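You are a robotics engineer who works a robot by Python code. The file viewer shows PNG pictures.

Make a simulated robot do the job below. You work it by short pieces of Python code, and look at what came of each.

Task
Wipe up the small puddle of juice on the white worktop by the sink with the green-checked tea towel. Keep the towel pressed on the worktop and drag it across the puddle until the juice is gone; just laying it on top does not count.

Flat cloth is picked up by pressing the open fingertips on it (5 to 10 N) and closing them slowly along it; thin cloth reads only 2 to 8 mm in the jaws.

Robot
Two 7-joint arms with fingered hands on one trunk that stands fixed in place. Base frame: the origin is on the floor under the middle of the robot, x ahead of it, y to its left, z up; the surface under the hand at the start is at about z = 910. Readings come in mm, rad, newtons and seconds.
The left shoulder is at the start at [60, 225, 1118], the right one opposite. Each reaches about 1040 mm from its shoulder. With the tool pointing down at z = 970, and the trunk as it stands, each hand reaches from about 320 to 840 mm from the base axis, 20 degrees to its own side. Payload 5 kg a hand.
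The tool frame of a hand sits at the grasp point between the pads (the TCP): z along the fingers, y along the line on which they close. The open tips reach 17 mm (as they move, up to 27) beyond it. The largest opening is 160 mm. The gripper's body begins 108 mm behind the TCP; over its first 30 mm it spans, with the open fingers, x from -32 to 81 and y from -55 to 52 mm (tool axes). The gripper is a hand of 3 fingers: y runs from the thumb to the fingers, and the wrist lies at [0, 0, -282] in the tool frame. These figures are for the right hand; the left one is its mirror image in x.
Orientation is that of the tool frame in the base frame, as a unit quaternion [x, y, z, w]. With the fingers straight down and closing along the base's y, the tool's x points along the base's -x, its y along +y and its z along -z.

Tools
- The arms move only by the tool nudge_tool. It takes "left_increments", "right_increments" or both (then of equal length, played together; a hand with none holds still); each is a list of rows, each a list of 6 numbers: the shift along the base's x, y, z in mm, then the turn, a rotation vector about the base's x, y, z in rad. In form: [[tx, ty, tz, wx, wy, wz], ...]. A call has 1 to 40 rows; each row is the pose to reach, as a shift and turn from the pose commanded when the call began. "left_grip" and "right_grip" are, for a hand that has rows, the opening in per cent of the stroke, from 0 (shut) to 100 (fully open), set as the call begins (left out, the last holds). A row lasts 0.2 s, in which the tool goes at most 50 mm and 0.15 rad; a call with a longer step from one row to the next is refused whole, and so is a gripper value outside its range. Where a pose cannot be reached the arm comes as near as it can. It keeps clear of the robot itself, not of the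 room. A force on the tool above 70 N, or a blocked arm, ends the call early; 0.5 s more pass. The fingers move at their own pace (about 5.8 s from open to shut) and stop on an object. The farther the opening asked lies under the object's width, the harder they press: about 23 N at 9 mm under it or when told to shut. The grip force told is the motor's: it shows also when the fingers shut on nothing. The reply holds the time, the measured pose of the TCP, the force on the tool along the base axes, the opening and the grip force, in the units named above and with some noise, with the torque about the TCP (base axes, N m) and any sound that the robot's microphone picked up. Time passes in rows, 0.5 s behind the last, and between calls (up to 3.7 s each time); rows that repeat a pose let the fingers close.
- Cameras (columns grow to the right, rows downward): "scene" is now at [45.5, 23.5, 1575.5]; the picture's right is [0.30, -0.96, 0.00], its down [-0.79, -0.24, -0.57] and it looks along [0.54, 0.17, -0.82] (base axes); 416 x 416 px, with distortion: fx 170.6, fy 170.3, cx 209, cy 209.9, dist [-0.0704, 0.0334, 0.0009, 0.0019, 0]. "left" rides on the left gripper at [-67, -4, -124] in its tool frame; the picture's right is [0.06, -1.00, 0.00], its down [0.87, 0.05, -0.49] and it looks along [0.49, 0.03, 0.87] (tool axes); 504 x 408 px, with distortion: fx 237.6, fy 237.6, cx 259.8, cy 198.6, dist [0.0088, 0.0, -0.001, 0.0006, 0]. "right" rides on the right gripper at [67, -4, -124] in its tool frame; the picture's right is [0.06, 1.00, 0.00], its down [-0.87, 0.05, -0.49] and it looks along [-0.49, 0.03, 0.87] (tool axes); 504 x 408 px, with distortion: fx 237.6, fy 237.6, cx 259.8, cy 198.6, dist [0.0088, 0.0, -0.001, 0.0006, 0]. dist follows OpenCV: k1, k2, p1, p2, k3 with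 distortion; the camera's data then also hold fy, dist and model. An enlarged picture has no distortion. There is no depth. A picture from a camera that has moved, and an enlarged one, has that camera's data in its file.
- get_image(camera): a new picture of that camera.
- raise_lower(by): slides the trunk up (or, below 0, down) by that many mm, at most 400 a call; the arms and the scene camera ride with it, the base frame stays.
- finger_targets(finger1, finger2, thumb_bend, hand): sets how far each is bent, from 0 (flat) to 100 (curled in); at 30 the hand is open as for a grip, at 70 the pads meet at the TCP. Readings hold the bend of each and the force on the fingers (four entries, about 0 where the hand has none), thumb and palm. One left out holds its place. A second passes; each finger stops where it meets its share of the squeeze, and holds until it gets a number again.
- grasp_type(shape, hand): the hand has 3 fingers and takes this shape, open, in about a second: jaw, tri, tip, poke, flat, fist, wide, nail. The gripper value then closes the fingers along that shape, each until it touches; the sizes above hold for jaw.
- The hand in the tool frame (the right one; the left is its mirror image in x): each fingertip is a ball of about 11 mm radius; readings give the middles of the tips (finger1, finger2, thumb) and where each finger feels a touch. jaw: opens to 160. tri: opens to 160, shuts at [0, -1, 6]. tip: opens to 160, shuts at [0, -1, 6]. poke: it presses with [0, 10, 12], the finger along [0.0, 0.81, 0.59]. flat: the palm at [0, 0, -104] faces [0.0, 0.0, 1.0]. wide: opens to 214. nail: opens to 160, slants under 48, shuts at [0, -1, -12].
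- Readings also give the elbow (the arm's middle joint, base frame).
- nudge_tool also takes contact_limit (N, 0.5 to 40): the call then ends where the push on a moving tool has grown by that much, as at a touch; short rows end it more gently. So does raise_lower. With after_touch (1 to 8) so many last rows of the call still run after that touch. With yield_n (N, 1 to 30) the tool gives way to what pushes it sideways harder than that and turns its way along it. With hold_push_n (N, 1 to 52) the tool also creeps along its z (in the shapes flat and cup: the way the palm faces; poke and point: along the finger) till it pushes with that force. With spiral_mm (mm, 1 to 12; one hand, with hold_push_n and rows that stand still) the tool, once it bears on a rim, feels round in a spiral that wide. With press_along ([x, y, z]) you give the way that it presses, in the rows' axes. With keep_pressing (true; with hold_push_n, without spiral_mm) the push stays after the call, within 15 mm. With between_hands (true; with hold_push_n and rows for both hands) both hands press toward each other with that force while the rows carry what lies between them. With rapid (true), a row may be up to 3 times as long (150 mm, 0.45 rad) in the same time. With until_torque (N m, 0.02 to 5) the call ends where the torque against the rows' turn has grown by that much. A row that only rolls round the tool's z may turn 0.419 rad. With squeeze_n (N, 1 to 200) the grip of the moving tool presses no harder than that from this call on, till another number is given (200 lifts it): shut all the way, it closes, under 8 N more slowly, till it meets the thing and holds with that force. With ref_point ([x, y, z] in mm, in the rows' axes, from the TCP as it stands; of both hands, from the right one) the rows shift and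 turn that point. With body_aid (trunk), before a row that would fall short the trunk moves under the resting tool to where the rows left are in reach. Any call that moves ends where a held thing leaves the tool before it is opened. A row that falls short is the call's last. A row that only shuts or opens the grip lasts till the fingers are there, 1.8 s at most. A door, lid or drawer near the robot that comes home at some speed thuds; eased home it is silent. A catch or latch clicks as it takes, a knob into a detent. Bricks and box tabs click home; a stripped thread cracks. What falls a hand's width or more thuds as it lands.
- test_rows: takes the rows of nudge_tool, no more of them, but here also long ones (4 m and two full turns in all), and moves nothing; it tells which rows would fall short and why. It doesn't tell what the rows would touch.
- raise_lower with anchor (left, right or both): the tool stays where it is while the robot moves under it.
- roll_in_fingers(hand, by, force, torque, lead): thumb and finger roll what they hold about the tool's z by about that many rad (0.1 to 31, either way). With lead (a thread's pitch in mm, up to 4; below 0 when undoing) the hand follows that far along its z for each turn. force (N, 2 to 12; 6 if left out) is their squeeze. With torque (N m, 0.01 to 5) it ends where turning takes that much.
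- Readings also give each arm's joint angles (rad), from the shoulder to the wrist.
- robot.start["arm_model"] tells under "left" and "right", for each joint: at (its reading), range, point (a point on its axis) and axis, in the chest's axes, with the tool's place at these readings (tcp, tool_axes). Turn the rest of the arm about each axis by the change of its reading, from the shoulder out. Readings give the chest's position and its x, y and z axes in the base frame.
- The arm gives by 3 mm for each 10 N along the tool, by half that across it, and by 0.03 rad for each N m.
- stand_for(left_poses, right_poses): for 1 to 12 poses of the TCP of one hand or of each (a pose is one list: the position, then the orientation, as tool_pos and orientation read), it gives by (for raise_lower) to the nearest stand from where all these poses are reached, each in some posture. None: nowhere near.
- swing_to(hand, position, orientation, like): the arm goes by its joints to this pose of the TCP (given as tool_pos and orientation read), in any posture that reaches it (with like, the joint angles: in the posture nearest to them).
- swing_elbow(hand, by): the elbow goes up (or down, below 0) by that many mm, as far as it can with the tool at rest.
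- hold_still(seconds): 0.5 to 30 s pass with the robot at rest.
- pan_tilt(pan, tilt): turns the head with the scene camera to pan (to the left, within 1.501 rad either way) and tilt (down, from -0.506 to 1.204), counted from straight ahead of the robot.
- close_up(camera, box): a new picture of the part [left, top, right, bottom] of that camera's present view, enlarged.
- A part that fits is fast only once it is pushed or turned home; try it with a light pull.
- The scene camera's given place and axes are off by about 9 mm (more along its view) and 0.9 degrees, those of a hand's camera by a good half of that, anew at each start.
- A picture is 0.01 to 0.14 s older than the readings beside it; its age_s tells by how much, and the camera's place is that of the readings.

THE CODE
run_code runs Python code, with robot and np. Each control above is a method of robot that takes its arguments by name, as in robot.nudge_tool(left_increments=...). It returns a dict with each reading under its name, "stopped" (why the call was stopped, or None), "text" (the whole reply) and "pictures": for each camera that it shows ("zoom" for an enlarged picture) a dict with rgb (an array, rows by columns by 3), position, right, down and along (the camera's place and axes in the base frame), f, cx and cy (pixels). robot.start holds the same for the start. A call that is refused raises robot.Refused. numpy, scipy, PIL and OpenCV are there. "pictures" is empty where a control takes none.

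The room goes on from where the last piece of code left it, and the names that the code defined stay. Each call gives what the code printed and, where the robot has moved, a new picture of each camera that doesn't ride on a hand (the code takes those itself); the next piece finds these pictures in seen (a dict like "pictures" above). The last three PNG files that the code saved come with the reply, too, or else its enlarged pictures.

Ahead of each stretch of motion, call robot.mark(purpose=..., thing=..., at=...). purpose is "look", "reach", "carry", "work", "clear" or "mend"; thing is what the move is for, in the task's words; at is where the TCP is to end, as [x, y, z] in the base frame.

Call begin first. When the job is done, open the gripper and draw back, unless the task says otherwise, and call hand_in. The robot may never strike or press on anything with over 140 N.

Request:
begin()

```text
The code runs in /workdir/runs/start0.
clock: 0.0
left_tool_pos: [558.8, 452.7, 1181.1]
left_orientation: [0.0, 1.0, -0.001, 0.0]
left_ft_force: [-0.3, -0.5, 0.2]
left_moment: [-0.04, -0.01, -0.03]
left_gripper_width: 159.9
left_grip_force: 0.1
left_shape: jaw
left_bend: [30.0, 30.0, 30.0]
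left_finger forces: [0.1, 0.0, 0.0, 0.0, 0.1, 0.0]
left_fingertips: [[-14.9, 91.8, 6.2], [14.3, 91.3, 6.0], [-0.4, -92.0, 4.7]]
left_joint angles: [0.176, 0.291, -0.012, 1.311, -0.895, 1.784, 0.848]
left_elbow: [210.3, 376.5, 1460.0]
right_tool_pos: [611.5, -72.3, 1125.8]
right_orientation: [0.0, 1.0, 0.0, 0.0]
right_ft_force: [0.2, 0.4, -0.3]
right_moment: [-0.02, -0.02, 0.0]
right_gripper_width: 159.8
right_grip_force: 0.1
right_shape: jaw
right_bend: [30.0, 30.0, 30.0]
right_finger forces: [0.0, 0.0, 0.1, 0.0, 0.0, 0.0]
right_fingertips: [[14.8, 90.3, 7.1], [-15.1, 89.8, 7.5], [-0.1, -91.3, 4.8]]
right_joint angles: [-0.681, 0.632, -0.438, 1.34, -0.55, 1.578, -1.707]
right_elbow: [277.3, -182.3, 1457.1]
trunk travel left (down, up): [-506.0, 84.0]
chest position: [-0.1, -0.1, 1118.8]
chest axes: [[1.0, 0.0, -0.0001], [0.0, 1.0, -0.0001], [0.0001, 0.0001, 1.0]]
head pan, tilt: [0.3, 0.969]
at 0 s; pictures: scene
```

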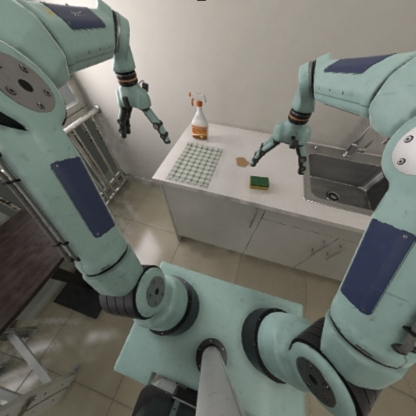

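```python
from PIL import Image
import cv2
print(robot.start.keys())
p=robot.start['pictures']['scene']
print({k:v for k,v in p.items() if k!='rgb'})
z=robot.close_up(camera='scene',box=[145,80,315,250])
Z=z['pictures']['zoom']
print({k:v for k,v in Z.items() if k!='rgb'}, Z['rgb'].shape)
Image.fromarray(Z['rgb']).save('z0.png')
R=robot.get_image(camera='right')['pictures']['right']
L=robot.get_image(camera='left')['pictures']['left']
Image.fromarray(R['rgb']).resize((1008,816),Image.LANCZOS).save('r0.png')
Image.fromarray(L['rgb']).resize((1008,816),Image.LANCZOS).save('l0.png')
print({k:v for k,v in R.items() if k!='rgb'})
print({k:v for k,v in L.items() if k!='rgb'})
print(robot.start['arm_model'])
```

```text
dict_keys(['stopped', 'text', 'clock', 'left_tool_pos', 'left_orientation', 'left_ft_force', 'left_moment', 'left_gripper_width', 'left_grip_force', 'left_shape', 'left_bend', 'left_finger forces', 'left_fingertips', 'left_joint angles', 'left_elbow', 'right_tool_pos', 'right_orientation', 'right_ft_force', 'right_moment', 'right_gripper_width', 'right_grip_force', 'right_shape', 'right_bend', 'right_finger forces', 'right_fingertips', 'right_joint angles', 'right_elbow', 'trunk travel left (down, up)', 'chest position', 'chest axes', 'head pan, tilt', 'pictures', 'arm_model'])
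{'position': array([  45.5,   23.5, 1575.5]), 'right': array([ 2.951e-01, -9.555e-01,  1.000e-04]), 'down': array([-0.787 , -0.2431, -0.567 ]), 'along': array([ 0.5418,  0.1672, -0.8237]), 'f': 170.6, 'cx': 209.0, 'cy': 209.9, 'fy': 170.3, 'dist': array([-0.0704,  0.0334,  0.0009,  0.0019,  0.    ]), 'model': 'radial', 'age_s': 0.063}
{'position': array([  45.5,   23.5, 1575.5]), 'right': array([ 2.951e-01, -9.555e-01,  1.000e-04]), 'down': array([-0.787 , -0.2431, -0.567 ]), 'along': array([ 0.5418,  0.1672, -0.8237]), 'f': 402.2, 'cx': 157.3, 'cy': 319.1, 'age_s': 0.063} (416, 416, 3)
{'position': array([ 544.2,  -76.2, 1250.1]), 'right': array([-6.270e-02,  9.981e-01, -6.000e-04]), 'down': array([0.8697, 0.055 , 0.4905]), 'along': array([ 0.4897,  0.0303, -0.8714]), 'f': 237.6, 'cx': 259.8, 'cy': 198.6, 'fy': 237.6, 'dist': array([ 0.0088,  0.    , -0.001 ,  0.0006,  0.    ]), 'model': 'radial', 'age_s': 0.091}
{'position': array([ 624.4,  445.8, 1306.9]), 'right': array([-0.0635, -0.998 , -0.0013]), 'down': array([-0.8693,  0.0547,  0.4913]), 'along': array([-0.4901,  0.0322, -0.8711]), 'f': 237.6, 'cx': 259.8, 'cy': 198.6, 'fy': 237.6, 'dist': array([ 0.0088,  0.    , -0.001 ,  0.0006,  0.    ]), 'model': 'radial', 'age_s': 0.077}
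{'left': {'at': [0.1768, 0.29077, -0.01222, 1.31004, -0.89605, 1.78285, 0.84893], 'range': [[-2.25147, 2.25147], [-1.46608, 2.05949], [-2.56563, 2.56563], [0.03491, 2.56563], [-2.86234, 2.86234], [-2.86234, 2.86234], [-3.00197, 3.00197]], 'point': [[59.9, 166.2, -160.3], [59.9, 224.7, 0.1], [93.9, 270.0, 106.5], [209.8, 378.4, 341.8], [322.0, 410.6, 367.9], [557.9, 450.4, 345.7], [557.9, 450.4, 275.7]], 'axis': [[-0.0001, 0.3428, 0.9394], [-0.1759, 0.9248, -0.3375], [-0.2821, -0.3758, -0.8827], [-0.1873, 0.924, -0.3335], [-0.9819, -0.1658, 0.0922], [-0.5722, 0.65, 0.5002], [-0.0001, -0.0001, 1.0]], 'slides': [False, False, False, False, False, False, False], 'tcp': [557.9, 450.4, 64.0], 'tool_axes': [[-1.0, 0.0, -0.0001], [0.0, 1.0, 0.0001], [0.0001, 0.0001, -1.0]]}, 'right': {'at': [-0.68033, 0.63216, -0.43738, 1.34111, -0.54926, 1.57813, -1.70728], 'range': [[-2.25147, 2.25147], [-1.46608, 2.05949], [-2.56563, 2.56563], [0.03491, 2.56563], [-2.86234, 2.86234], [-2.86234, 2.86234], [-3.00197, 3.00197]], 'point': [[59.9, -166.4, -160.4], [59.9, -224.9, 0.1], [115.3, -216.2, 106.7], [276.9, -183.9, 337.8], [390.6, -148.3, 347.8], [611.0, -72.8, 289.1], [611.0, -72.7, 219.1]], 'axis': [[0.0001, 0.343, -0.9393], [-0.629, 0.7302, 0.2666], [0.4593, 0.0725, 0.8853], [-0.3041, 0.9493, 0.0801], [0.9173, 0.3145, -0.2444], [0.1179, 0.858, -0.5], [0.0002, 0.0002, -1.0]], 'slides': [False, False, False, False, False, False, False], 'tcp': [611.0, -72.7, 7.3], 'tool_axes': [[-1.0, 0.0, -0.0002], [0.0, 1.0, 0.0002], [0.0002, 0.0002, -1.0]]}}
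at 0 s; pictures: z0.png, r0.png, l0.png
```

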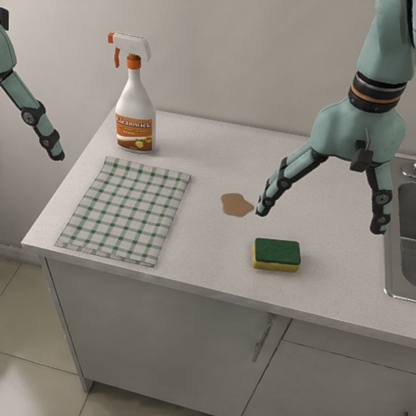

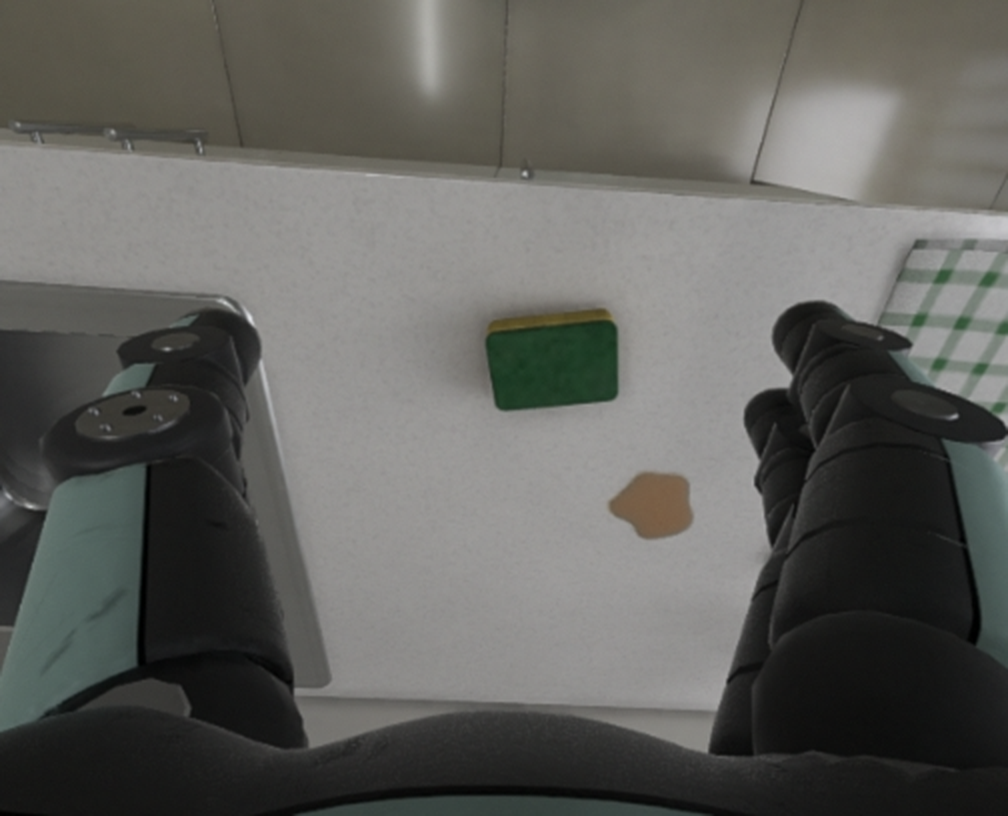

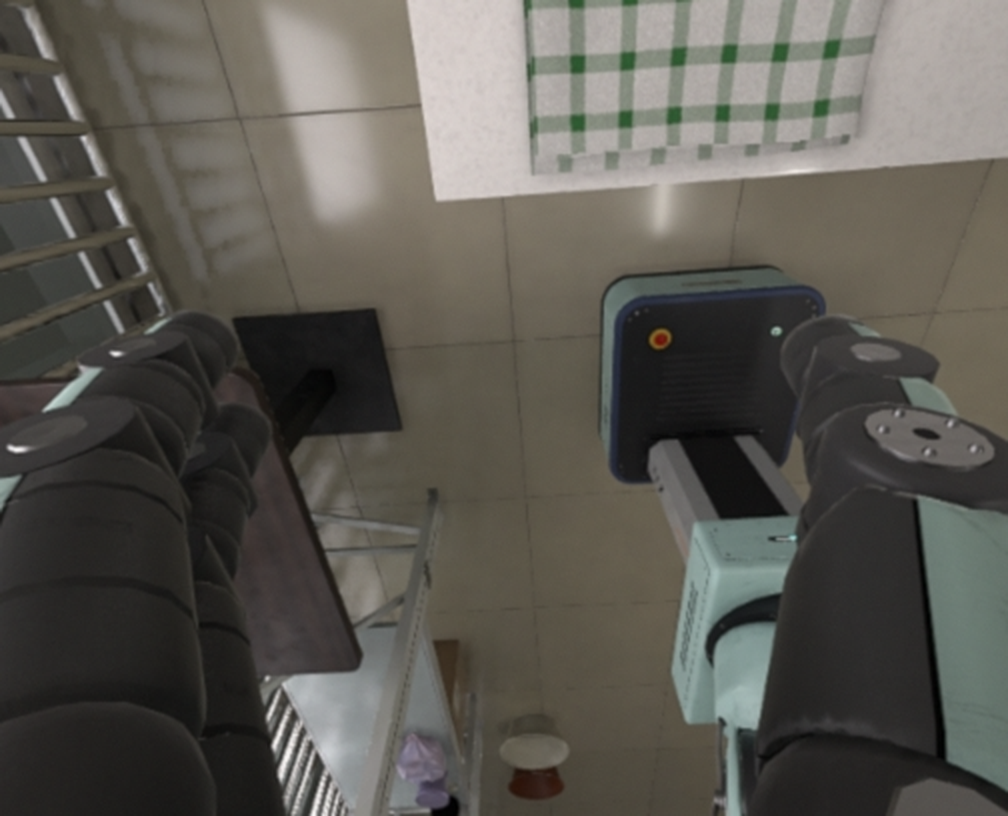

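```python
def ray(P,u,v):
    if 'dist' in P:
        K=np.array([[P['f'],0,P['cx']],[0,P.get('fy',P['f']),P['cy']],[0,0,1]])
        x,y=cv2.undistortPoints(np.array([[[u,v]]],float),K,np.array(P['dist'],float))[0,0]
    else:
        x=(u-P['cx'])/P['f'];y=(v-P['cy'])/P['f']
    return np.array(P['along'])+x*np.array(P['right'])+y*np.array(P['down'])
def bp(P,u,v,z=910):
    d=ray(P,u,v);o=np.array(P['position']);return (o+d*(z-o[2])/d[2]).round(1)
def proj(P,X):
    d=np.array(X,float)-P['position'];x=d@P['right']/(d@P['along']);y=d@P['down']/(d@P['along'])
    if 'dist' in P:
        k1,k2,p1,p2,k3=P['dist'];r2=x*x+y*y;s=1+k1*r2+k2*r2*r2
        x,y=x*s+2*p1*x*y+p2*(r2+2*x*x),y*s+p1*(r2+2*y*y)+2*p2*x*y
    return np.array([P['f']*x+P['cx'],P.get('fy',P['f'])*y+P['cy']])
def tri(obs):
    A=np.zeros((3,3));b=np.zeros(3)
    for P,u,v in obs:
        d=ray(P,u,v);d/=np.linalg.norm(d);M=np.eye(3)-np.outer(d,d);A+=M;b+=M@np.array(P['position'])
    return np.linalg.solve(A,b).round(1)
for n,(u,v) in dict(t_fl=(106,157),t_fr=(191,175),t_nr=(156,266),t_nl=(54,246),pud=(236,205),pudl=(221,198),pudr=(254,207),sp_nl=(252,267),sp_nr=(298,272),bottle=(135,148),corner=(22,243),backl=(118,106)).items():
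    print(n,bp(Z,u,v))
print('right')
for n,(u,v) in dict(pud=(655,505),pud1=(610,505),pud2=(693,510),pud3=(655,472),pud4=(655,540),t_nr=(916,240),edge1=(300,172),edge2=(900,208),sink=(260,340),sink2=(330,685),back=(500,703)).items():
    print(n,bp(R,u/2,v/2))
for n,(u,v) in dict(s1=(487,335),s2=(615,320),s3=(618,400),s4=(497,410)).items():
    print(n,bp(R,u/2,v/2,940))
print('left')
for n,(u,v) in dict(t_nl=(533,174),t_nr=(856,140),corner=(436,201),edge=(1000,159)).items():
    print(n,bp(L,u/2,v/2))
print(tri([(Z,236,205),(R,654/2,505/2)]),tri([(Z,22,243),(L,218,100.5)]),tri([(Z,156,266),(R,458,120),(L,426,72)]))
z=robot.close_up(camera='scene',box=[160,130,230,200])
Z2=z['pictures']['zoom']
Image.fromarray(Z2['rgb']).resize((832,832),Image.LANCZOS).save('z1.png')
z=robot.close_up(camera='left',box=[250,0,450,120])
Z3=z['pictures']['zoom']
Image.fromarray(Z3['rgb']).save('z2.png')
```

```text
t_fl [963.9 456.3 910. ]
t_fr [955.5 210.4 910. ]
t_nr [618.5 203.4 910. ]
t_nl [607.9 445.3 910. ]
pud [871.6  72.9 910. ]
pudl [886.8 114.3 910. ]
pudr [877.4  28.7 910. ]
sp_nl [6.782e+02 2.000e-01 9.100e+02]
sp_nr [693.4 -98.3 910. ]
bottle [1028.3  393.2  910. ]
corner [594.9 520.1 910. ]
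backl [1228.2  518.7  910. ]
right
pud [843.5  70.  910. ]
pud1 [846.2  27.8 910. ]
pud2 [847.3 107.  910. ]
pud3 [804.8  62.1 910. ]
pud4 [888.4  79.1 910. ]
t_nr [594.7 199.6 910. ]
edge1 [ 577.7 -216.6  910. ]
edge2 [575.3 179.3 910. ]
sink [ 697.7 -266.6  910. ]
sink2 [1159.8 -273.8  910. ]
back [1186.8  -61.3  910. ]
s1 [670.2 -91.2 940. ]
s2 [653.8  -4.  940. ]
s3 [716.2   8.5 940. ]
s4 [730.7 -81.9 940. ]
left
t_nl [593.8 438.1 910. ]
t_nr [600.3 202.1 910. ]
corner [579.6 514.2 910. ]
edge [580.1  93.4 910. ]
[833.7  66.5 931.6] [582.1 510.4 924.9] [600.2 201.4 915.8]
at 0 s; pictures: z1.png, z2.png
```

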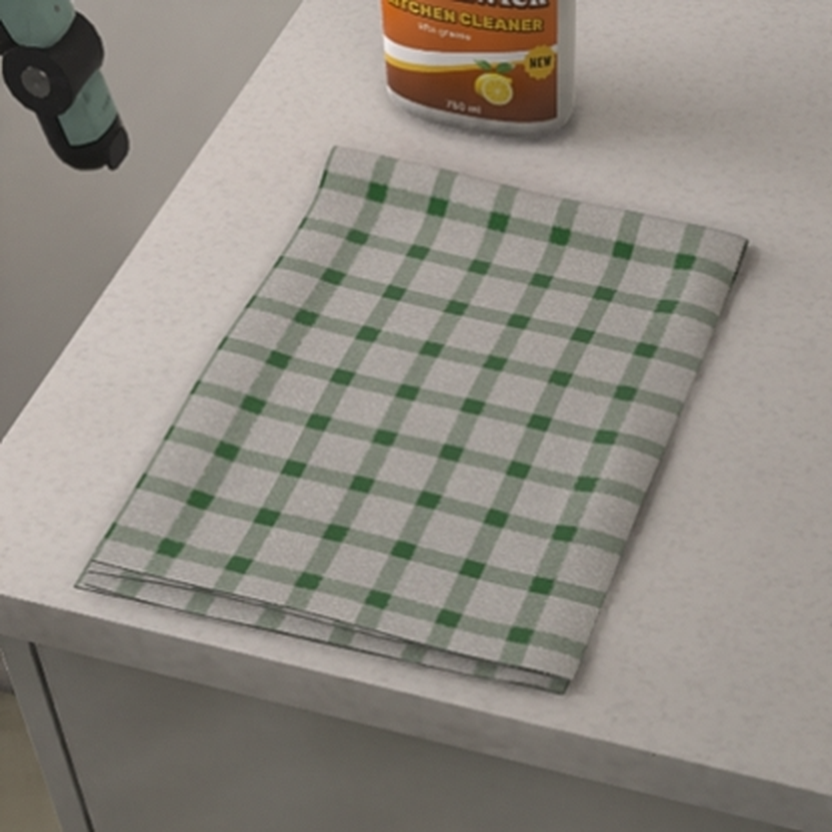

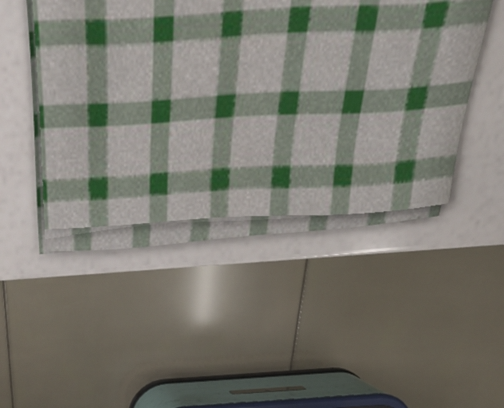

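```python
from scipy.spatial.transform import Rotation as Rot
print('bottle base',bp(Z2,240,65),bp(Z2,193,45),bp(Z2,286,60))
R0=Rot.from_quat([0,1,0,0])
def ori(yaw,tilt):
    # yaw: heading of the thumb side (deg), tilt: fingers lean toward that heading
    return Rot.from_euler('z',yaw,degrees=True)*Rot.from_euler('y',-tilt,degrees=True)*Rot.from_euler('z',90,degrees=True)*R0
print(ori(0,0).as_matrix().round(2),ori(-35,33).as_matrix().round(2))
p0=np.array(robot.start['left_tool_pos']);q0=Rot.from_quat(robot.start['left_orientation'])
def row(p,q,p0,q0): return list(np.array(p,float)-p0)+list((q*q0.inv()).as_rotvec())
Pc=np.array([846,68.])
yaw=-35;u=np.array([np.cos(np.radians(yaw)),np.sin(np.radians(yaw))]);n=np.array([-u[1],u[0]])
poses=[([775,248,980],ori(0,0)),([775,248,935],ori(0,0))]
for s,l in [(-60,35),(65,35),(-60,0),(65,-35),(-60,-35)]:
    c=Pc+(s+7)*u+l*n
    poses.append(([c[0],c[1],938],ori(yaw,33)))
t=robot.test_rows(left_increments=[row(p,q,p0,q0) for p,q in poses])
print(t['text'])
for p,q in poses:
    w=np.array(p)+q.apply([0,0,-282]);print(np.round(p),w.round(),np.linalg.norm(w-[60,225,1118]).round())
z=robot.close_up(camera='right',box=[280,210,380,290]);Zp0=z['pictures']['zoom'];Image.fromarray(Zp0['rgb']).save('zp0.png')
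```

```text
bottle base [1007.6  382.   910. ] [1028.9  447.2  910. ] [1032.5  334.7  910. ]
[[-0. -1.  0.]
 [-1.  0.  0.]
 [-0.  0. -1.]] [[-0.57 -0.69  0.45]
 [-0.82  0.48 -0.31]
 [-0.   -0.54 -0.84]]
every row is in reach
left fingertips at the last pose, as now bent (base frame): [[730.0, 122.0, 884.0], [713.0, 97.0, 884.0], [847.0, 22.0, 985.0]]
[775 248 980] [ 775.  248. 1262.] 730.0
[775 248 935] [ 775.  248. 1217.] 722.0
[823. 127. 938.] [ 697.  215. 1175.] 639.0
[925.  55. 938.] [ 799.  143. 1175.] 746.0
[803.  98. 938.] [ 677.  186. 1175.] 621.0
[885.  -2. 938.] [ 759.   86. 1175.] 715.0
[783.  70. 938.] [ 657.  158. 1175.] 603.0
at 0 s; pictures: scene, zp0.png
```

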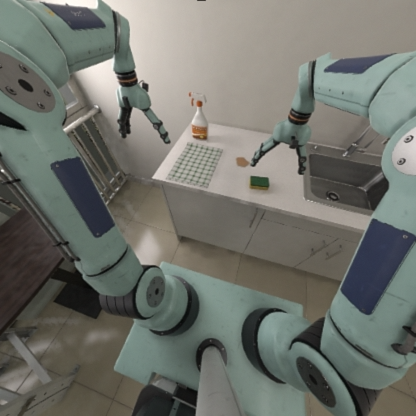

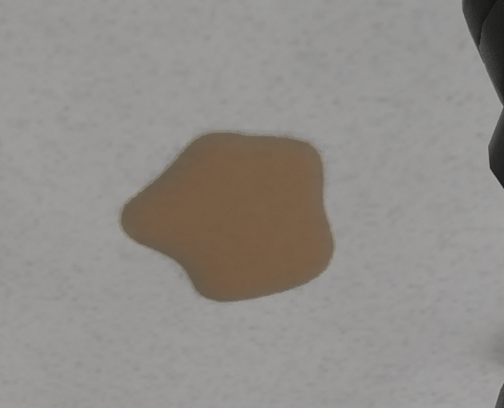

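```python
cur={'p':p0.copy(),'q':q0}
def show(r):
    for k in ['stopped','clock','left_tool_pos','left_orientation','left_ft_force','left_moment','left_gripper_width','left_grip_force','left_bend','left_finger forces','left_fingertips','left_joint angles','left_elbow','chest position']:
        print(k,r.get(k))
def go(poses,**kw):
    rows=[row(p,q,cur['p'],cur['q']) for p,q in poses]
    r=robot.nudge_tool(left_increments=rows,**kw)
    if r['stopped'] or 'hold_push_n' in kw:
        cur['p']=np.array(r['left_tool_pos'],float)
        cur['q']=Rot.from_quat(r['left_orientation']) if r['stopped'] else poses[-1][1]
    else:
        cur['p']=np.array(poses[-1][0],float);cur['q']=poses[-1][1]
    return r
def ss(t): t=np.clip(t,0,1);return t*t*(3-2*t)
def slerp(a,b,t): return Rot.from_rotvec((b*a.inv()).as_rotvec()*t)*a
def pics(tag):
    out={}
    for c in ['left','right']:
        P=robot.get_image(camera=c)['pictures'][c];out[c]=P
        Image.fromarray(P['rgb']).resize((1008,816),Image.LANCZOS).save(f'{c}_{tag}.png')
    P=robot.close_up(camera='scene',box=[155,100,285,230])['pictures']['zoom'];out['zoom']=P
    Image.fromarray(P['rgb']).resize((832,832),Image.LANCZOS).save(f'zoom_{tag}.png')
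    return out
G=np.array([775,248,975.])
N=17;poses=[]
for i in range(1,N+1):
    t=i/N
    p=p0+(G-p0)*np.array([ss(t/0.92),ss(t/0.92),ss(t)])
    poses.append((p,slerp(q0,ori(0,0),ss(t))))
print(robot.test_rows(left_increments=[row(p,q,p0,q0) for p,q in poses])['text'])
robot.mark(purpose='reach',thing='green-checked tea towel',at=[775,248,940])
r=go(poses,left_grip=60);show(r)
A=pics('a')
```

```text
every row is in reach
left fingertips at the last pose, as now bent (base frame): [[683.0, 261.0, 970.0], [683.0, 231.0, 970.0], [866.0, 246.0, 971.0]]
stopped None
clock 3.8
left_tool_pos [775.4, 245.7, 975.7]
left_orientation [0.708, -0.707, -0.001, 0.001]
left_ft_force [0.0, 0.3, -1.6]
left_moment [-0.04, -0.01, 0.01]
left_gripper_width 96.3
left_grip_force 0.0
left_bend [46.0, 46.0, 47.0]
left_finger forces [0.0, 0.0, 0.1, 0.1, 0.0, 0.0]
left_fingertips [[-15.9, 58.1, 6.9], [15.4, 58.0, 6.5], [0.3, -60.4, 5.1]]
left_joint angles [-0.117, 1.021, -0.213, 0.782, -0.656, 1.62, 2.702]
left_elbow [421.4, 253.9, 1293.7]
chest position [0.1, -0.0, 1118.8]
at 4 s; pictures: scene, left_a.png, right_a.png, zoom_a.png
```

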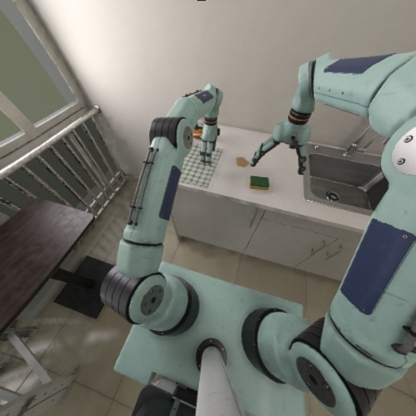

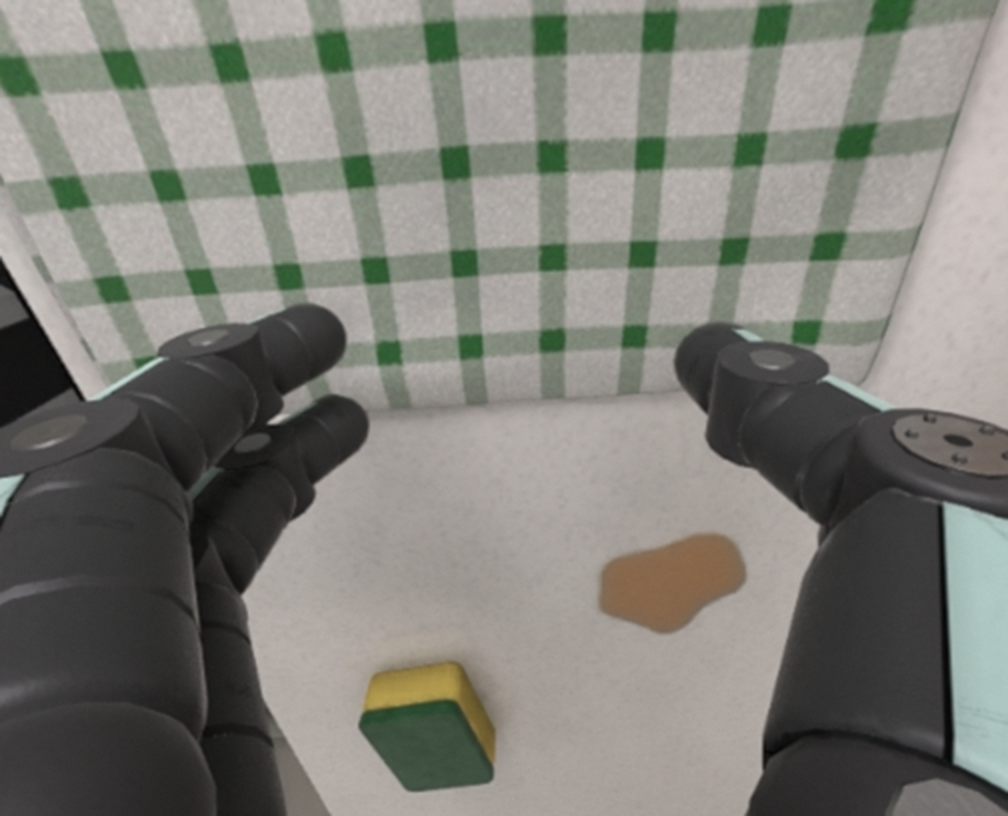

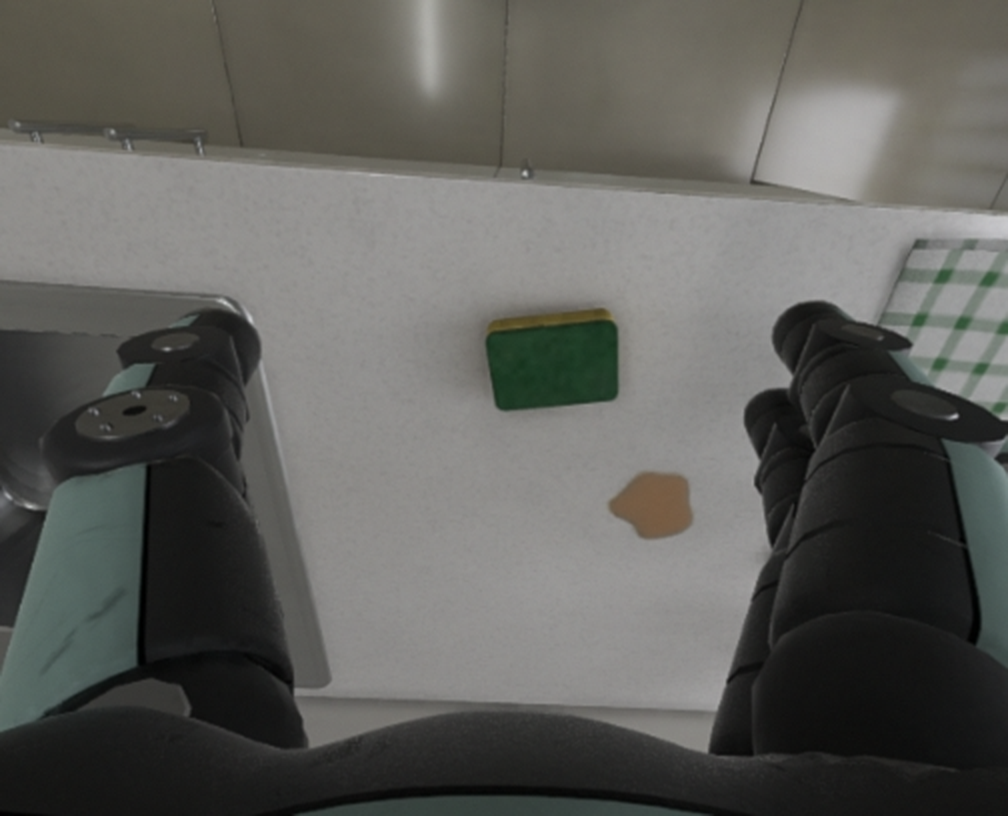

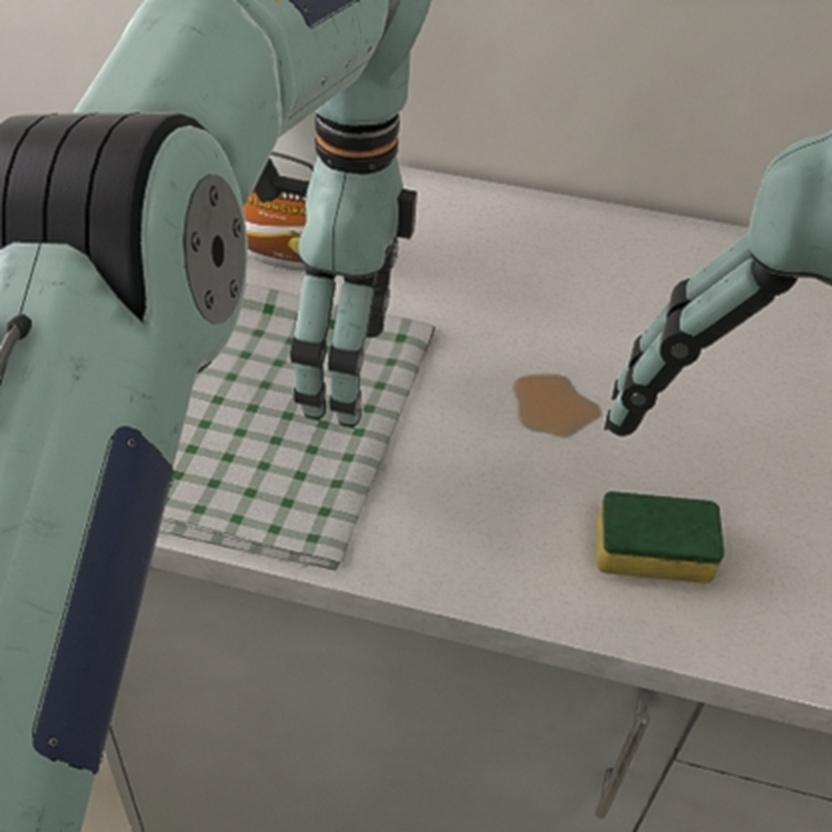

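```python
La=A['left']
def puddle(P,box):
    im=P['rgb'].astype(float);m=((im[...,0]-im[...,2])>22).astype(np.uint8)
    mm=np.zeros_like(m);mm[box[1]:box[3],box[0]:box[2]]=m[box[1]:box[3],box[0]:box[2]]
    c=max(cv2.findContours(mm,cv2.RETR_EXTERNAL,cv2.CHAIN_APPROX_NONE)[0],key=len)[:,0]
    return c
cl=puddle(La,[280,250,390,330]);cr=puddle(R,[290,220,360,285])
for zz in [905,910,915]:
    a=np.array([bp(La,*x,zz) for x in cl]);b=np.array([bp(R,*x,zz) for x in cr])
    print(zz,a.min(0),a.max(0),b.min(0),b.max(0))
for n_,(uu,v,zz) in dict(e1=(400,410,915),e2=(660,391,915),far1=(870,370,913),far2=(985,20,913),near=(90,350,912),sp1=(360,716,940),sp2=(455,700,940),spb=(460,662,910),spb2=(373,674,910)).items(): print(n_,bp(La,uu/2,v/2,zz))
```

```text
905 [809.4  23.7 905. ] [895.5 112.8 905. ] [808.8  27.6 905. ] [888.7 109.3 905. ]
910 [808.6  31.2 910. ] [892.5 117.9 910. ] [805.   26.1 910. ] [883.8 106.6 910. ]
915 [807.8  38.6 915. ] [889.4 123.1 915. ] [801.1  24.6 915. ] [878.8 103.9 915. ]
e1 [716.5 205.5 915. ]
e2 [832.5 208.4 915. ]
far1 [922.2 212.2 913. ]
far2 [920.5 331.3 913. ]
near [589.5 240.9 912. ]
sp1 [660.   4. 940.]
sp2 [720.5  18.  940. ]
spb [718.8   6.9 910. ]
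spb2 [658.2  -3.2 910. ]
at 4 s; pictures: none, as the robot has not moved
```

```python
robot.mark(purpose='reach',thing='green-checked tea towel',at=[775,248,927])
cur['p']=np.array([775.4,245.7,975.5])
poses=[([775,245.7+2.5*min(1,i/5),975.5-5*i],ori(0,0)) for i in range(1,12)]
r=go(poses,contact_limit=4);show(r)
if r['stopped'] and r['left_tool_pos'][2]<945:
    r=go([(cur['p'].copy(),cur['q'])]*3,hold_push_n=8);show(r);print(r['text'][:600])
```

```text
stopped stopped in row 11 (left hand): the force on the tool changed by as much as was asked; the commanded pose now lies on the row's line, as far along as the tool got
clock 6.5
left_tool_pos [774.1, 249.5, 932.1]
left_orientation [-0.707, 0.707, 0.001, -0.001]
left_ft_force [0.3, 0.2, 1.4]
left_moment [-0.04, 0.1, -0.02]
left_gripper_width 95.8
left_grip_force 0.0
left_bend [46.0, 46.0, 46.0]
left_finger forces [0.1, 0.0, 0.1, 0.0, 0.1, 0.0]
left_fingertips [[-15.3, 57.8, 5.9], [15.8, 58.2, 5.8], [0.2, -60.0, 3.7]]
left_joint angles [-0.08, 1.052, -0.173, 0.833, -0.651, 1.513, 2.758]
left_elbow [426.6, 258.8, 1285.1]
chest position [-0.3, -0.2, 1118.8]
stopped None
clock 7.7
left_tool_pos [772.5, 248.2, 930.9]
left_orientation [-0.707, 0.707, 0.002, -0.002]
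left_ft_force [1.3, -0.1, 6.6]
left_moment [0.05, 0.2, 0.01]
left_gripper_width 95.7
left_grip_force 0.1
left_bend [46.0, 46.0, 46.0]
left_finger forces [0.0, 0.1, 0.0, 0.0, 0.0, 0.0]
left_fingertips [[-15.3, 57.8, 5.9], [15.8, 58.2, 5.8], [-0.2, -60.3, 4.8]]
left_joint angles [-0.08, 1.051, -0.175, 0.836, -0.649, 1.51, 2.759]
left_elbow [426.6, 258.8, 1285.1]
chest position [-0.4, -0.3, 1118.9]
clock: 7.7
left_tool_pos: [772.5, 248.2, 930.9]
left_orientation: [-0.707, 0.707, 0.002, -0.002]
left_ft_force: [1.3, -0.1, 6.6]
left_mean force: [0.9, 0.21, 5.29]
left_moment: [0.05, 0.2, 0.01]
left_gripper_width: 95.7
left_grip_force: 0.1
left_shape: jaw
left_bend: [46.0, 46.0, 46.0]
left_finger forces: [0.0, 0.1, 0.0, 0.0, 0.0, 0.0]
left_fingertips: [[-15.3, 57.8, 5.9], [15.8, 58.2, 5.8], [-0.2, -60.3, 4.8]]
left_joint angles: [-0.08, 1.051, -0.175, 0.836, -0.649, 1.51, 2.759]
left_elbow: [426.6, 258.8, 1285.1]
right_tool_pos: [611.3, -72.3, 1125.7]
right_orientation: [0.0, 1.0, 0.0, 0.0]
r
at 8 s; pictures: scene
```

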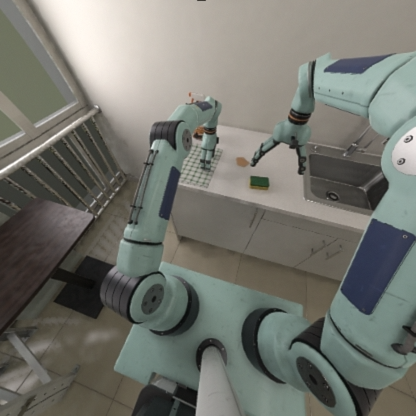

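```python
robot.mark(purpose='reach',thing='green-checked tea towel',at=[773,248,930])
r=go([(cur['p'].copy(),cur['q'])]*20,hold_push_n=8,left_grip=0);show(r);print(r.get('left_mean force'))
B=pics('b')
```

```text
stopped None
clock 16.4
left_tool_pos [772.7, 247.7, 931.0]
left_orientation [0.708, -0.707, 0.0, 0.001]
left_ft_force [-1.4, 0.1, 7.9]
left_moment [-0.02, 0.06, 0.01]
left_gripper_width 12.2
left_grip_force 23.1
left_bend [69.0, 69.0, 67.0]
left_finger forces [0.0, 0.0, 0.1, 0.1, 0.0, 0.0]
left_fingertips [[-14.9, 13.2, 4.8], [15.0, 13.2, 4.5], [0.3, -14.5, 2.7]]
left_joint angles [-0.082, 1.049, -0.175, 0.841, -0.644, 1.501, 2.763]
left_elbow [426.8, 260.6, 1283.1]
chest position [0.1, -0.3, 1118.1]
[-1.78, 0.07, 7.81]
at 16 s; pictures: scene, left_b.png, right_b.png, zoom_b.png
```

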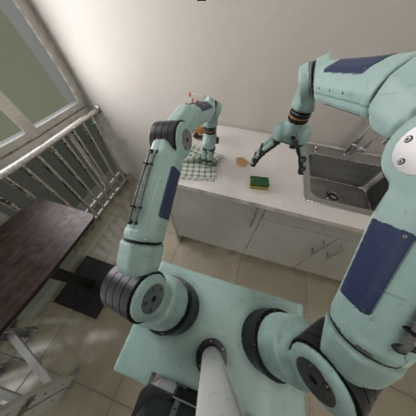

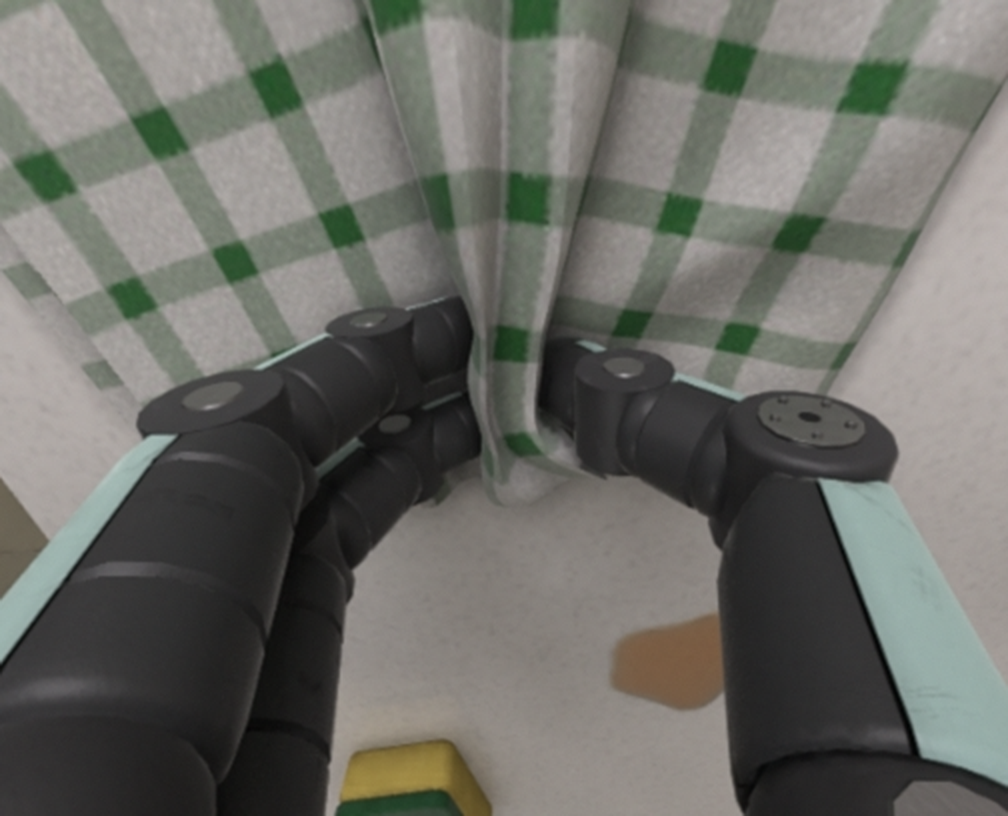

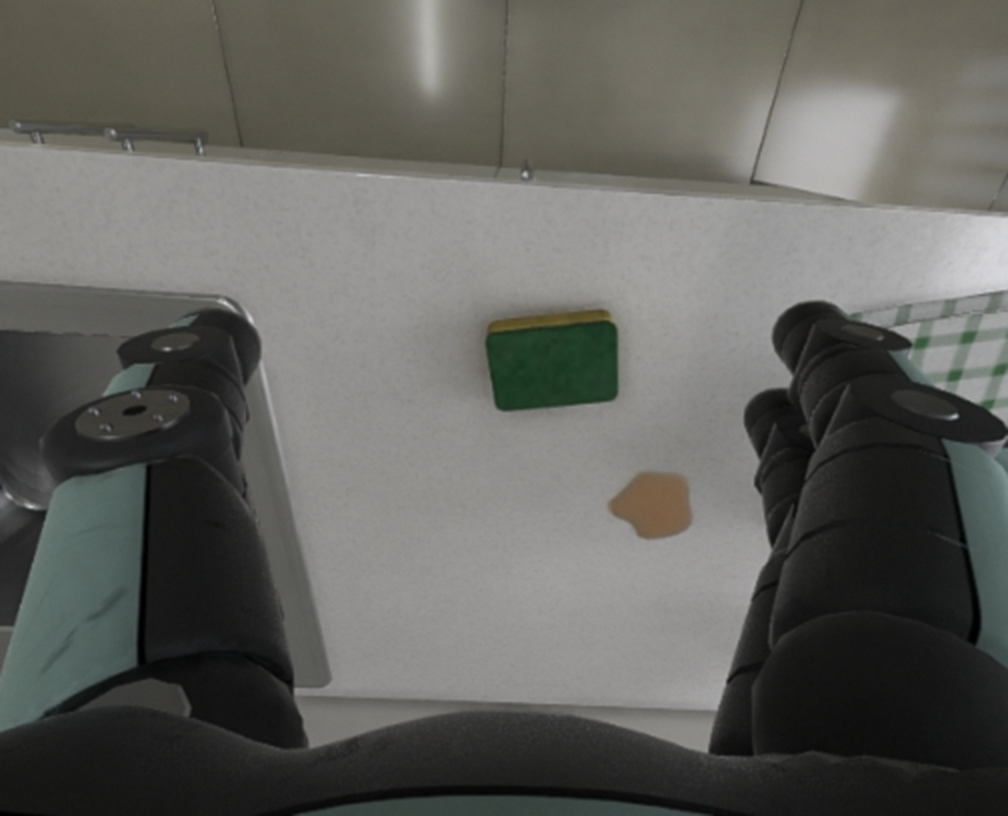

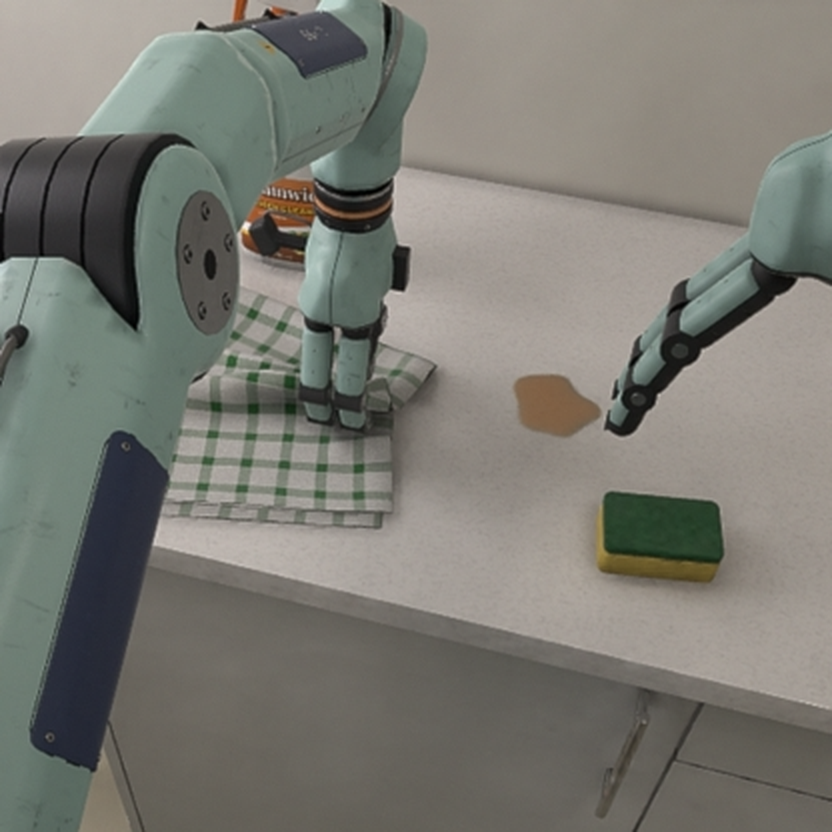

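```python
Zb=B['zoom']
print('corners (scene, biased ~+22,+3)',bp(Zb,392/2,512/2,915),bp(Zb,381/2,527/2),bp(Zb,437/2,366/2,915))
Pc=np.array([849,69.]);YAW=-40;TILT=32
u=np.array([np.cos(np.radians(YAW)),np.sin(np.radians(YAW))]);n=np.array([-u[1],u[0]])
a=np.vstack([np.array([bp(La,*x,908) for x in cl]),np.array([bp(R,*x,908) for x in cr])])[:,:2]-Pc
print('puddle s',(a@u).min(),(a@u).max(),'l',(a@n).min(),(a@n).max())
ct=np.array([0,13.2,4.6])
def contact(): return cur['p']+cur['q'].apply(ct)
def tcp(c,q): return np.array(c,float)-q.apply(ct)
c0=contact();print(c0)
c3=Pc-58*u+34*n
P0,P1,P2,P3=c0[:2],c0[:2]+[0,-70],c3-45*u,c3
N=12;poses=[]
for i in range(1,N+1):
    t=ss(i/N)
    c=(1-t)**3*P0+3*(1-t)**2*t*P1+3*(1-t)*t*t*P2+t**3*P3
    yw=YAW*t**1.4
    q=ori(yw,TILT*t)
    poses.append((tcp([c[0],c[1],c0[2]],q),q))
    k=c+Rot.from_euler('z',yw,degrees=True).apply([163,190,0])[:2]
    print(c.round(),round(yw),k.round(),np.linalg.norm(poses[-1][0]+q.apply([0,0,-282])-[60,225,1118]).round())
robot.mark(purpose='carry',thing='green-checked tea towel',at=[float(x) for x in poses[-1][0].round()])
r=go(poses,hold_push_n=8,press_along=[0,0,-1]);show(r);print(poses[-1][0],contact())
C=pics('c')
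```

```text
corners (scene, biased ~+22,+3) [686.  180.1 915. ] [670.7 185.4 910. ] [889.  191.9 915. ]
puddle s -43.86570388195808 32.965488458721495 l -40.94253708426706 51.49712229587539
[759.48704011 247.7        926.43735921]
[760. 244.] 0 [923. 433.] 716.0
[760. 233.] -1 [926. 420.] 708.0
[762. 219.] -3 [934. 400.] 696.0
[766. 203.] -6 [948. 375.] 684.0
[772. 188.] -10 [966. 346.] 672.0
[780. 175.] -15 [987. 315.] 663.0
[790. 163.] -21 [1010.  283.] 656.0
[801. 153.] -26 [1031.  252.] 653.0
[811. 145.] -32 [1049.  222.] 654.0
[819. 139.] -36 [1062.  197.] 657.0
[824. 134.] -39 [1071.  180.] 660.0
[826. 132.] -40 [1073.  173.] 661.0
stopped None
clock 19.4
left_tool_pos [834.5, 128.8, 932.8]
left_orientation [-0.408, 0.871, -0.248, 0.118]
left_ft_force [-0.8, 1.3, 6.2]
left_moment [0.06, 0.09, 0.03]
left_gripper_width 11.7
left_grip_force 22.7
left_bend [70.0, 71.0, 67.0]
left_finger forces [0.1, 0.0, 0.0, 0.1, 0.0, 0.1]
left_fingertips [[-15.0, 10.8, 3.3], [15.1, 10.1, 3.6], [0.5, -13.4, 3.3]]
left_joint angles [0.096, 0.934, 0.234, 1.234, -0.476, 0.674, 2.423]
left_elbow [404.3, 320.1, 1306.6]
chest position [0.2, -0.1, 1118.0]
[833.13215059 126.69855443 937.33331474] [827.79205044 134.428638   921.90404447]
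at 19 s; pictures: scene, left_c.png, right_c.png, zoom_c.png
```

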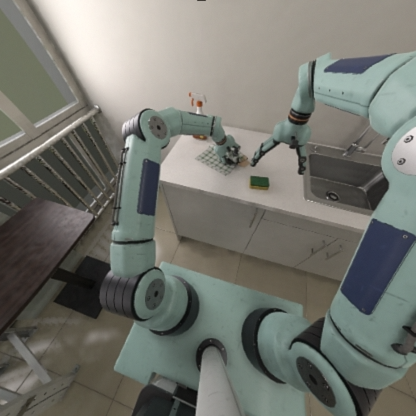

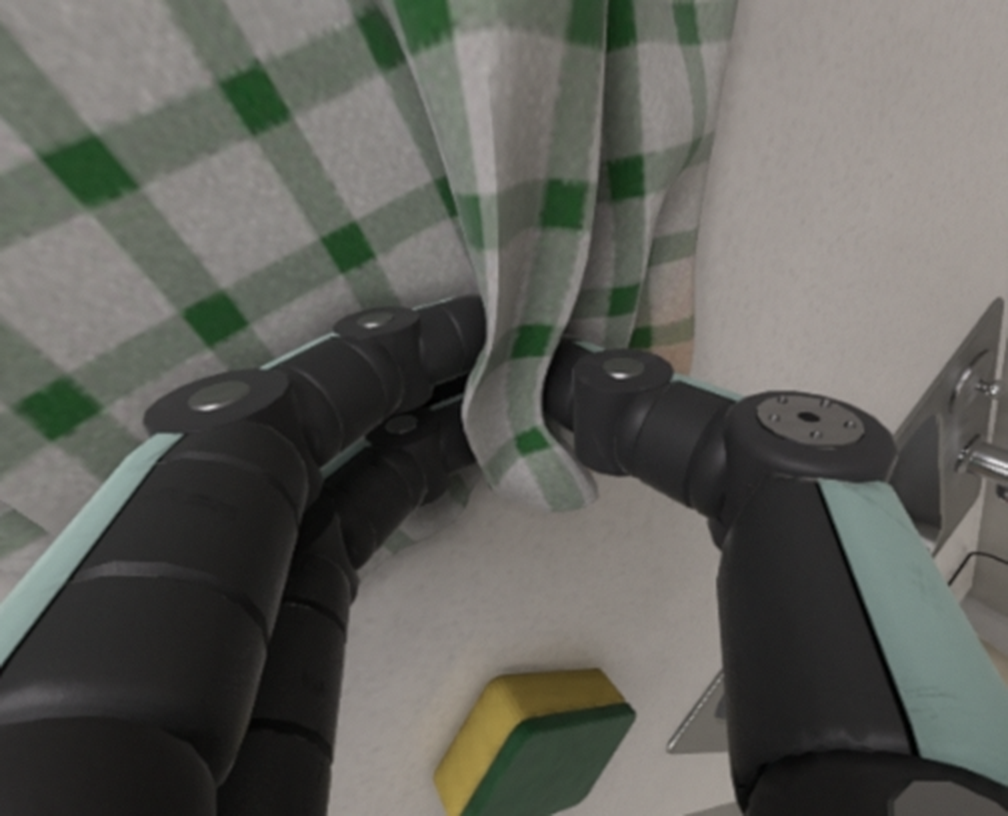

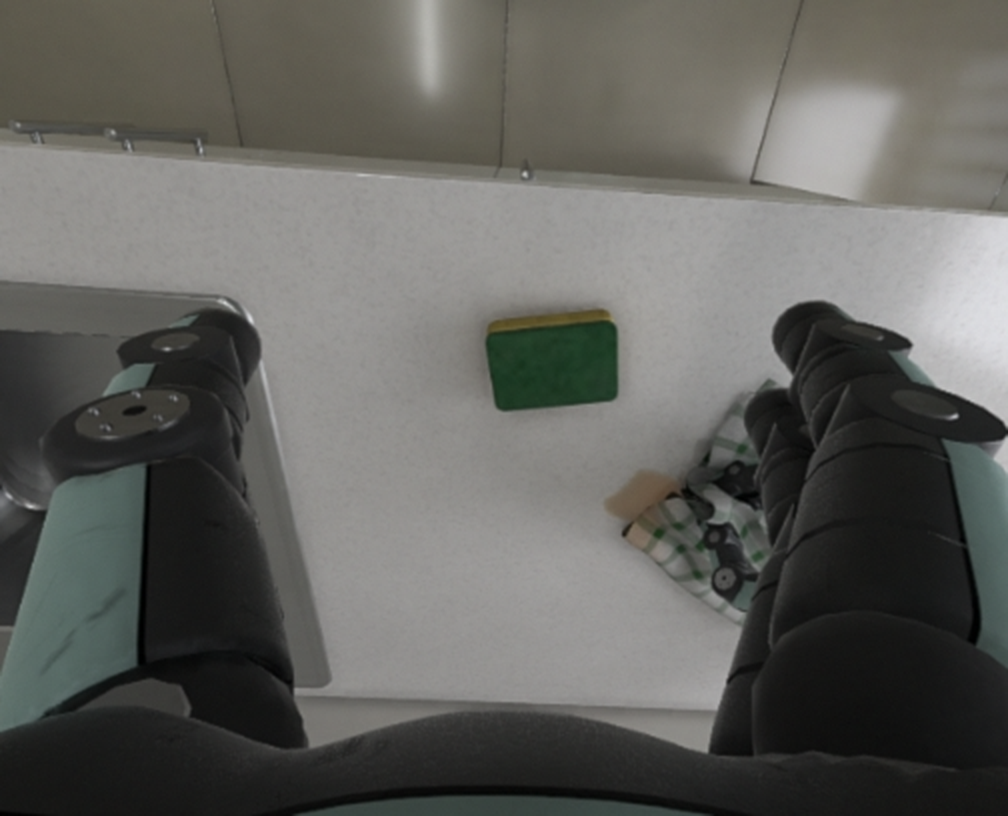

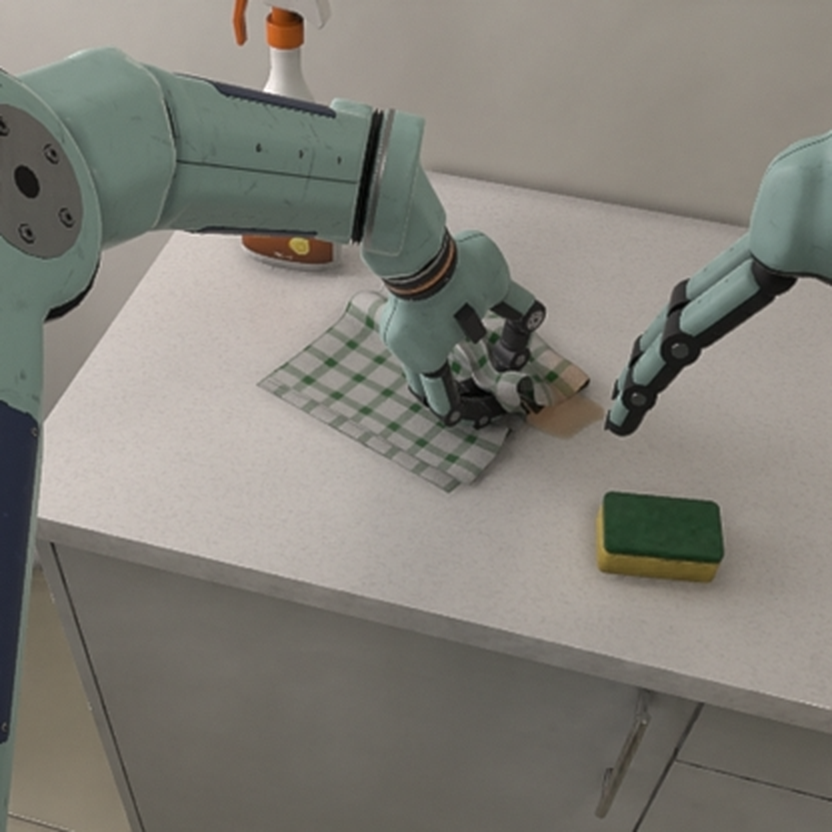

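```python
print('near corner',bp(C['right'],385,190,912))
c0=contact();s0=(c0[:2]-Pc)@u;l0=(c0[:2]-Pc)@n;print(s0,l0)
keys=[(s0,l0),(46,28),(-56,12),(56,2),(-52,-16),(56,-32)]
poses=[]
for (sa,la),(sb,lb) in zip(keys[:-1],keys[1:]):
    for i in range(1,8):
        t=i/7
        c=Pc+(sa+(sb-sa)*(1-np.cos(np.pi*t))/2)*u+(la+(lb-la)*t)*n
        poses.append((tcp([c[0],c[1],c0[2]],cur['q']),cur['q']))
print(max(np.linalg.norm(p+q.apply([0,0,-282])-[60,225,1118]) for p,q in poses))
tt=robot.test_rows(left_increments=[row(p,q,cur['p'],cur['q']) for p,q in poses])['text'];print(tt)
if tt.startswith('every row'):
    robot.mark(purpose='work',thing='puddle of juice',at=[float(x) for x in poses[-1][0].round()])
    r=go(poses,hold_push_n=10,press_along=[0,0,-1]);show(r);print(poses[-1][0],contact())
    D=pics('d')
```

```text
near corner [706.8 134.2 912. ]
-58.3029497382723 36.48903735806011
740.1249270953494
every row is in reach
left fingertips at the last pose, as now bent (base frame): [[882.0, 17.0, 919.0], [863.0, -6.0, 920.0], [888.0, -8.0, 933.0]]
stopped None
clock 26.9
left_tool_pos [877.5, 3.4, 931.0]
left_orientation [-0.407, 0.871, -0.249, 0.119]
left_ft_force [-2.0, 2.5, 9.8]
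left_moment [0.05, 0.09, 0.0]
left_gripper_width 10.9
left_grip_force 23.2
left_bend [71.0, 71.0, 67.0]
left_finger forces [0.0, 0.1, 0.0, 0.0, 0.1, 0.1]
left_fingertips [[-15.0, 10.0, 3.6], [14.9, 9.3, 4.0], [-0.3, -15.4, 2.6]]
left_joint angles [-0.161, 1.154, 0.084, 0.88, -0.405, 0.81, 2.457]
left_elbow [439.1, 208.1, 1261.3]
chest position [-0.1, 0.1, 1118.0]
[878.03723487   2.86183367 932.8       ] [870.79205044   9.028638   920.10404447]
at 27 s; pictures: scene, left_d.png, right_d.png, zoom_d.png
```

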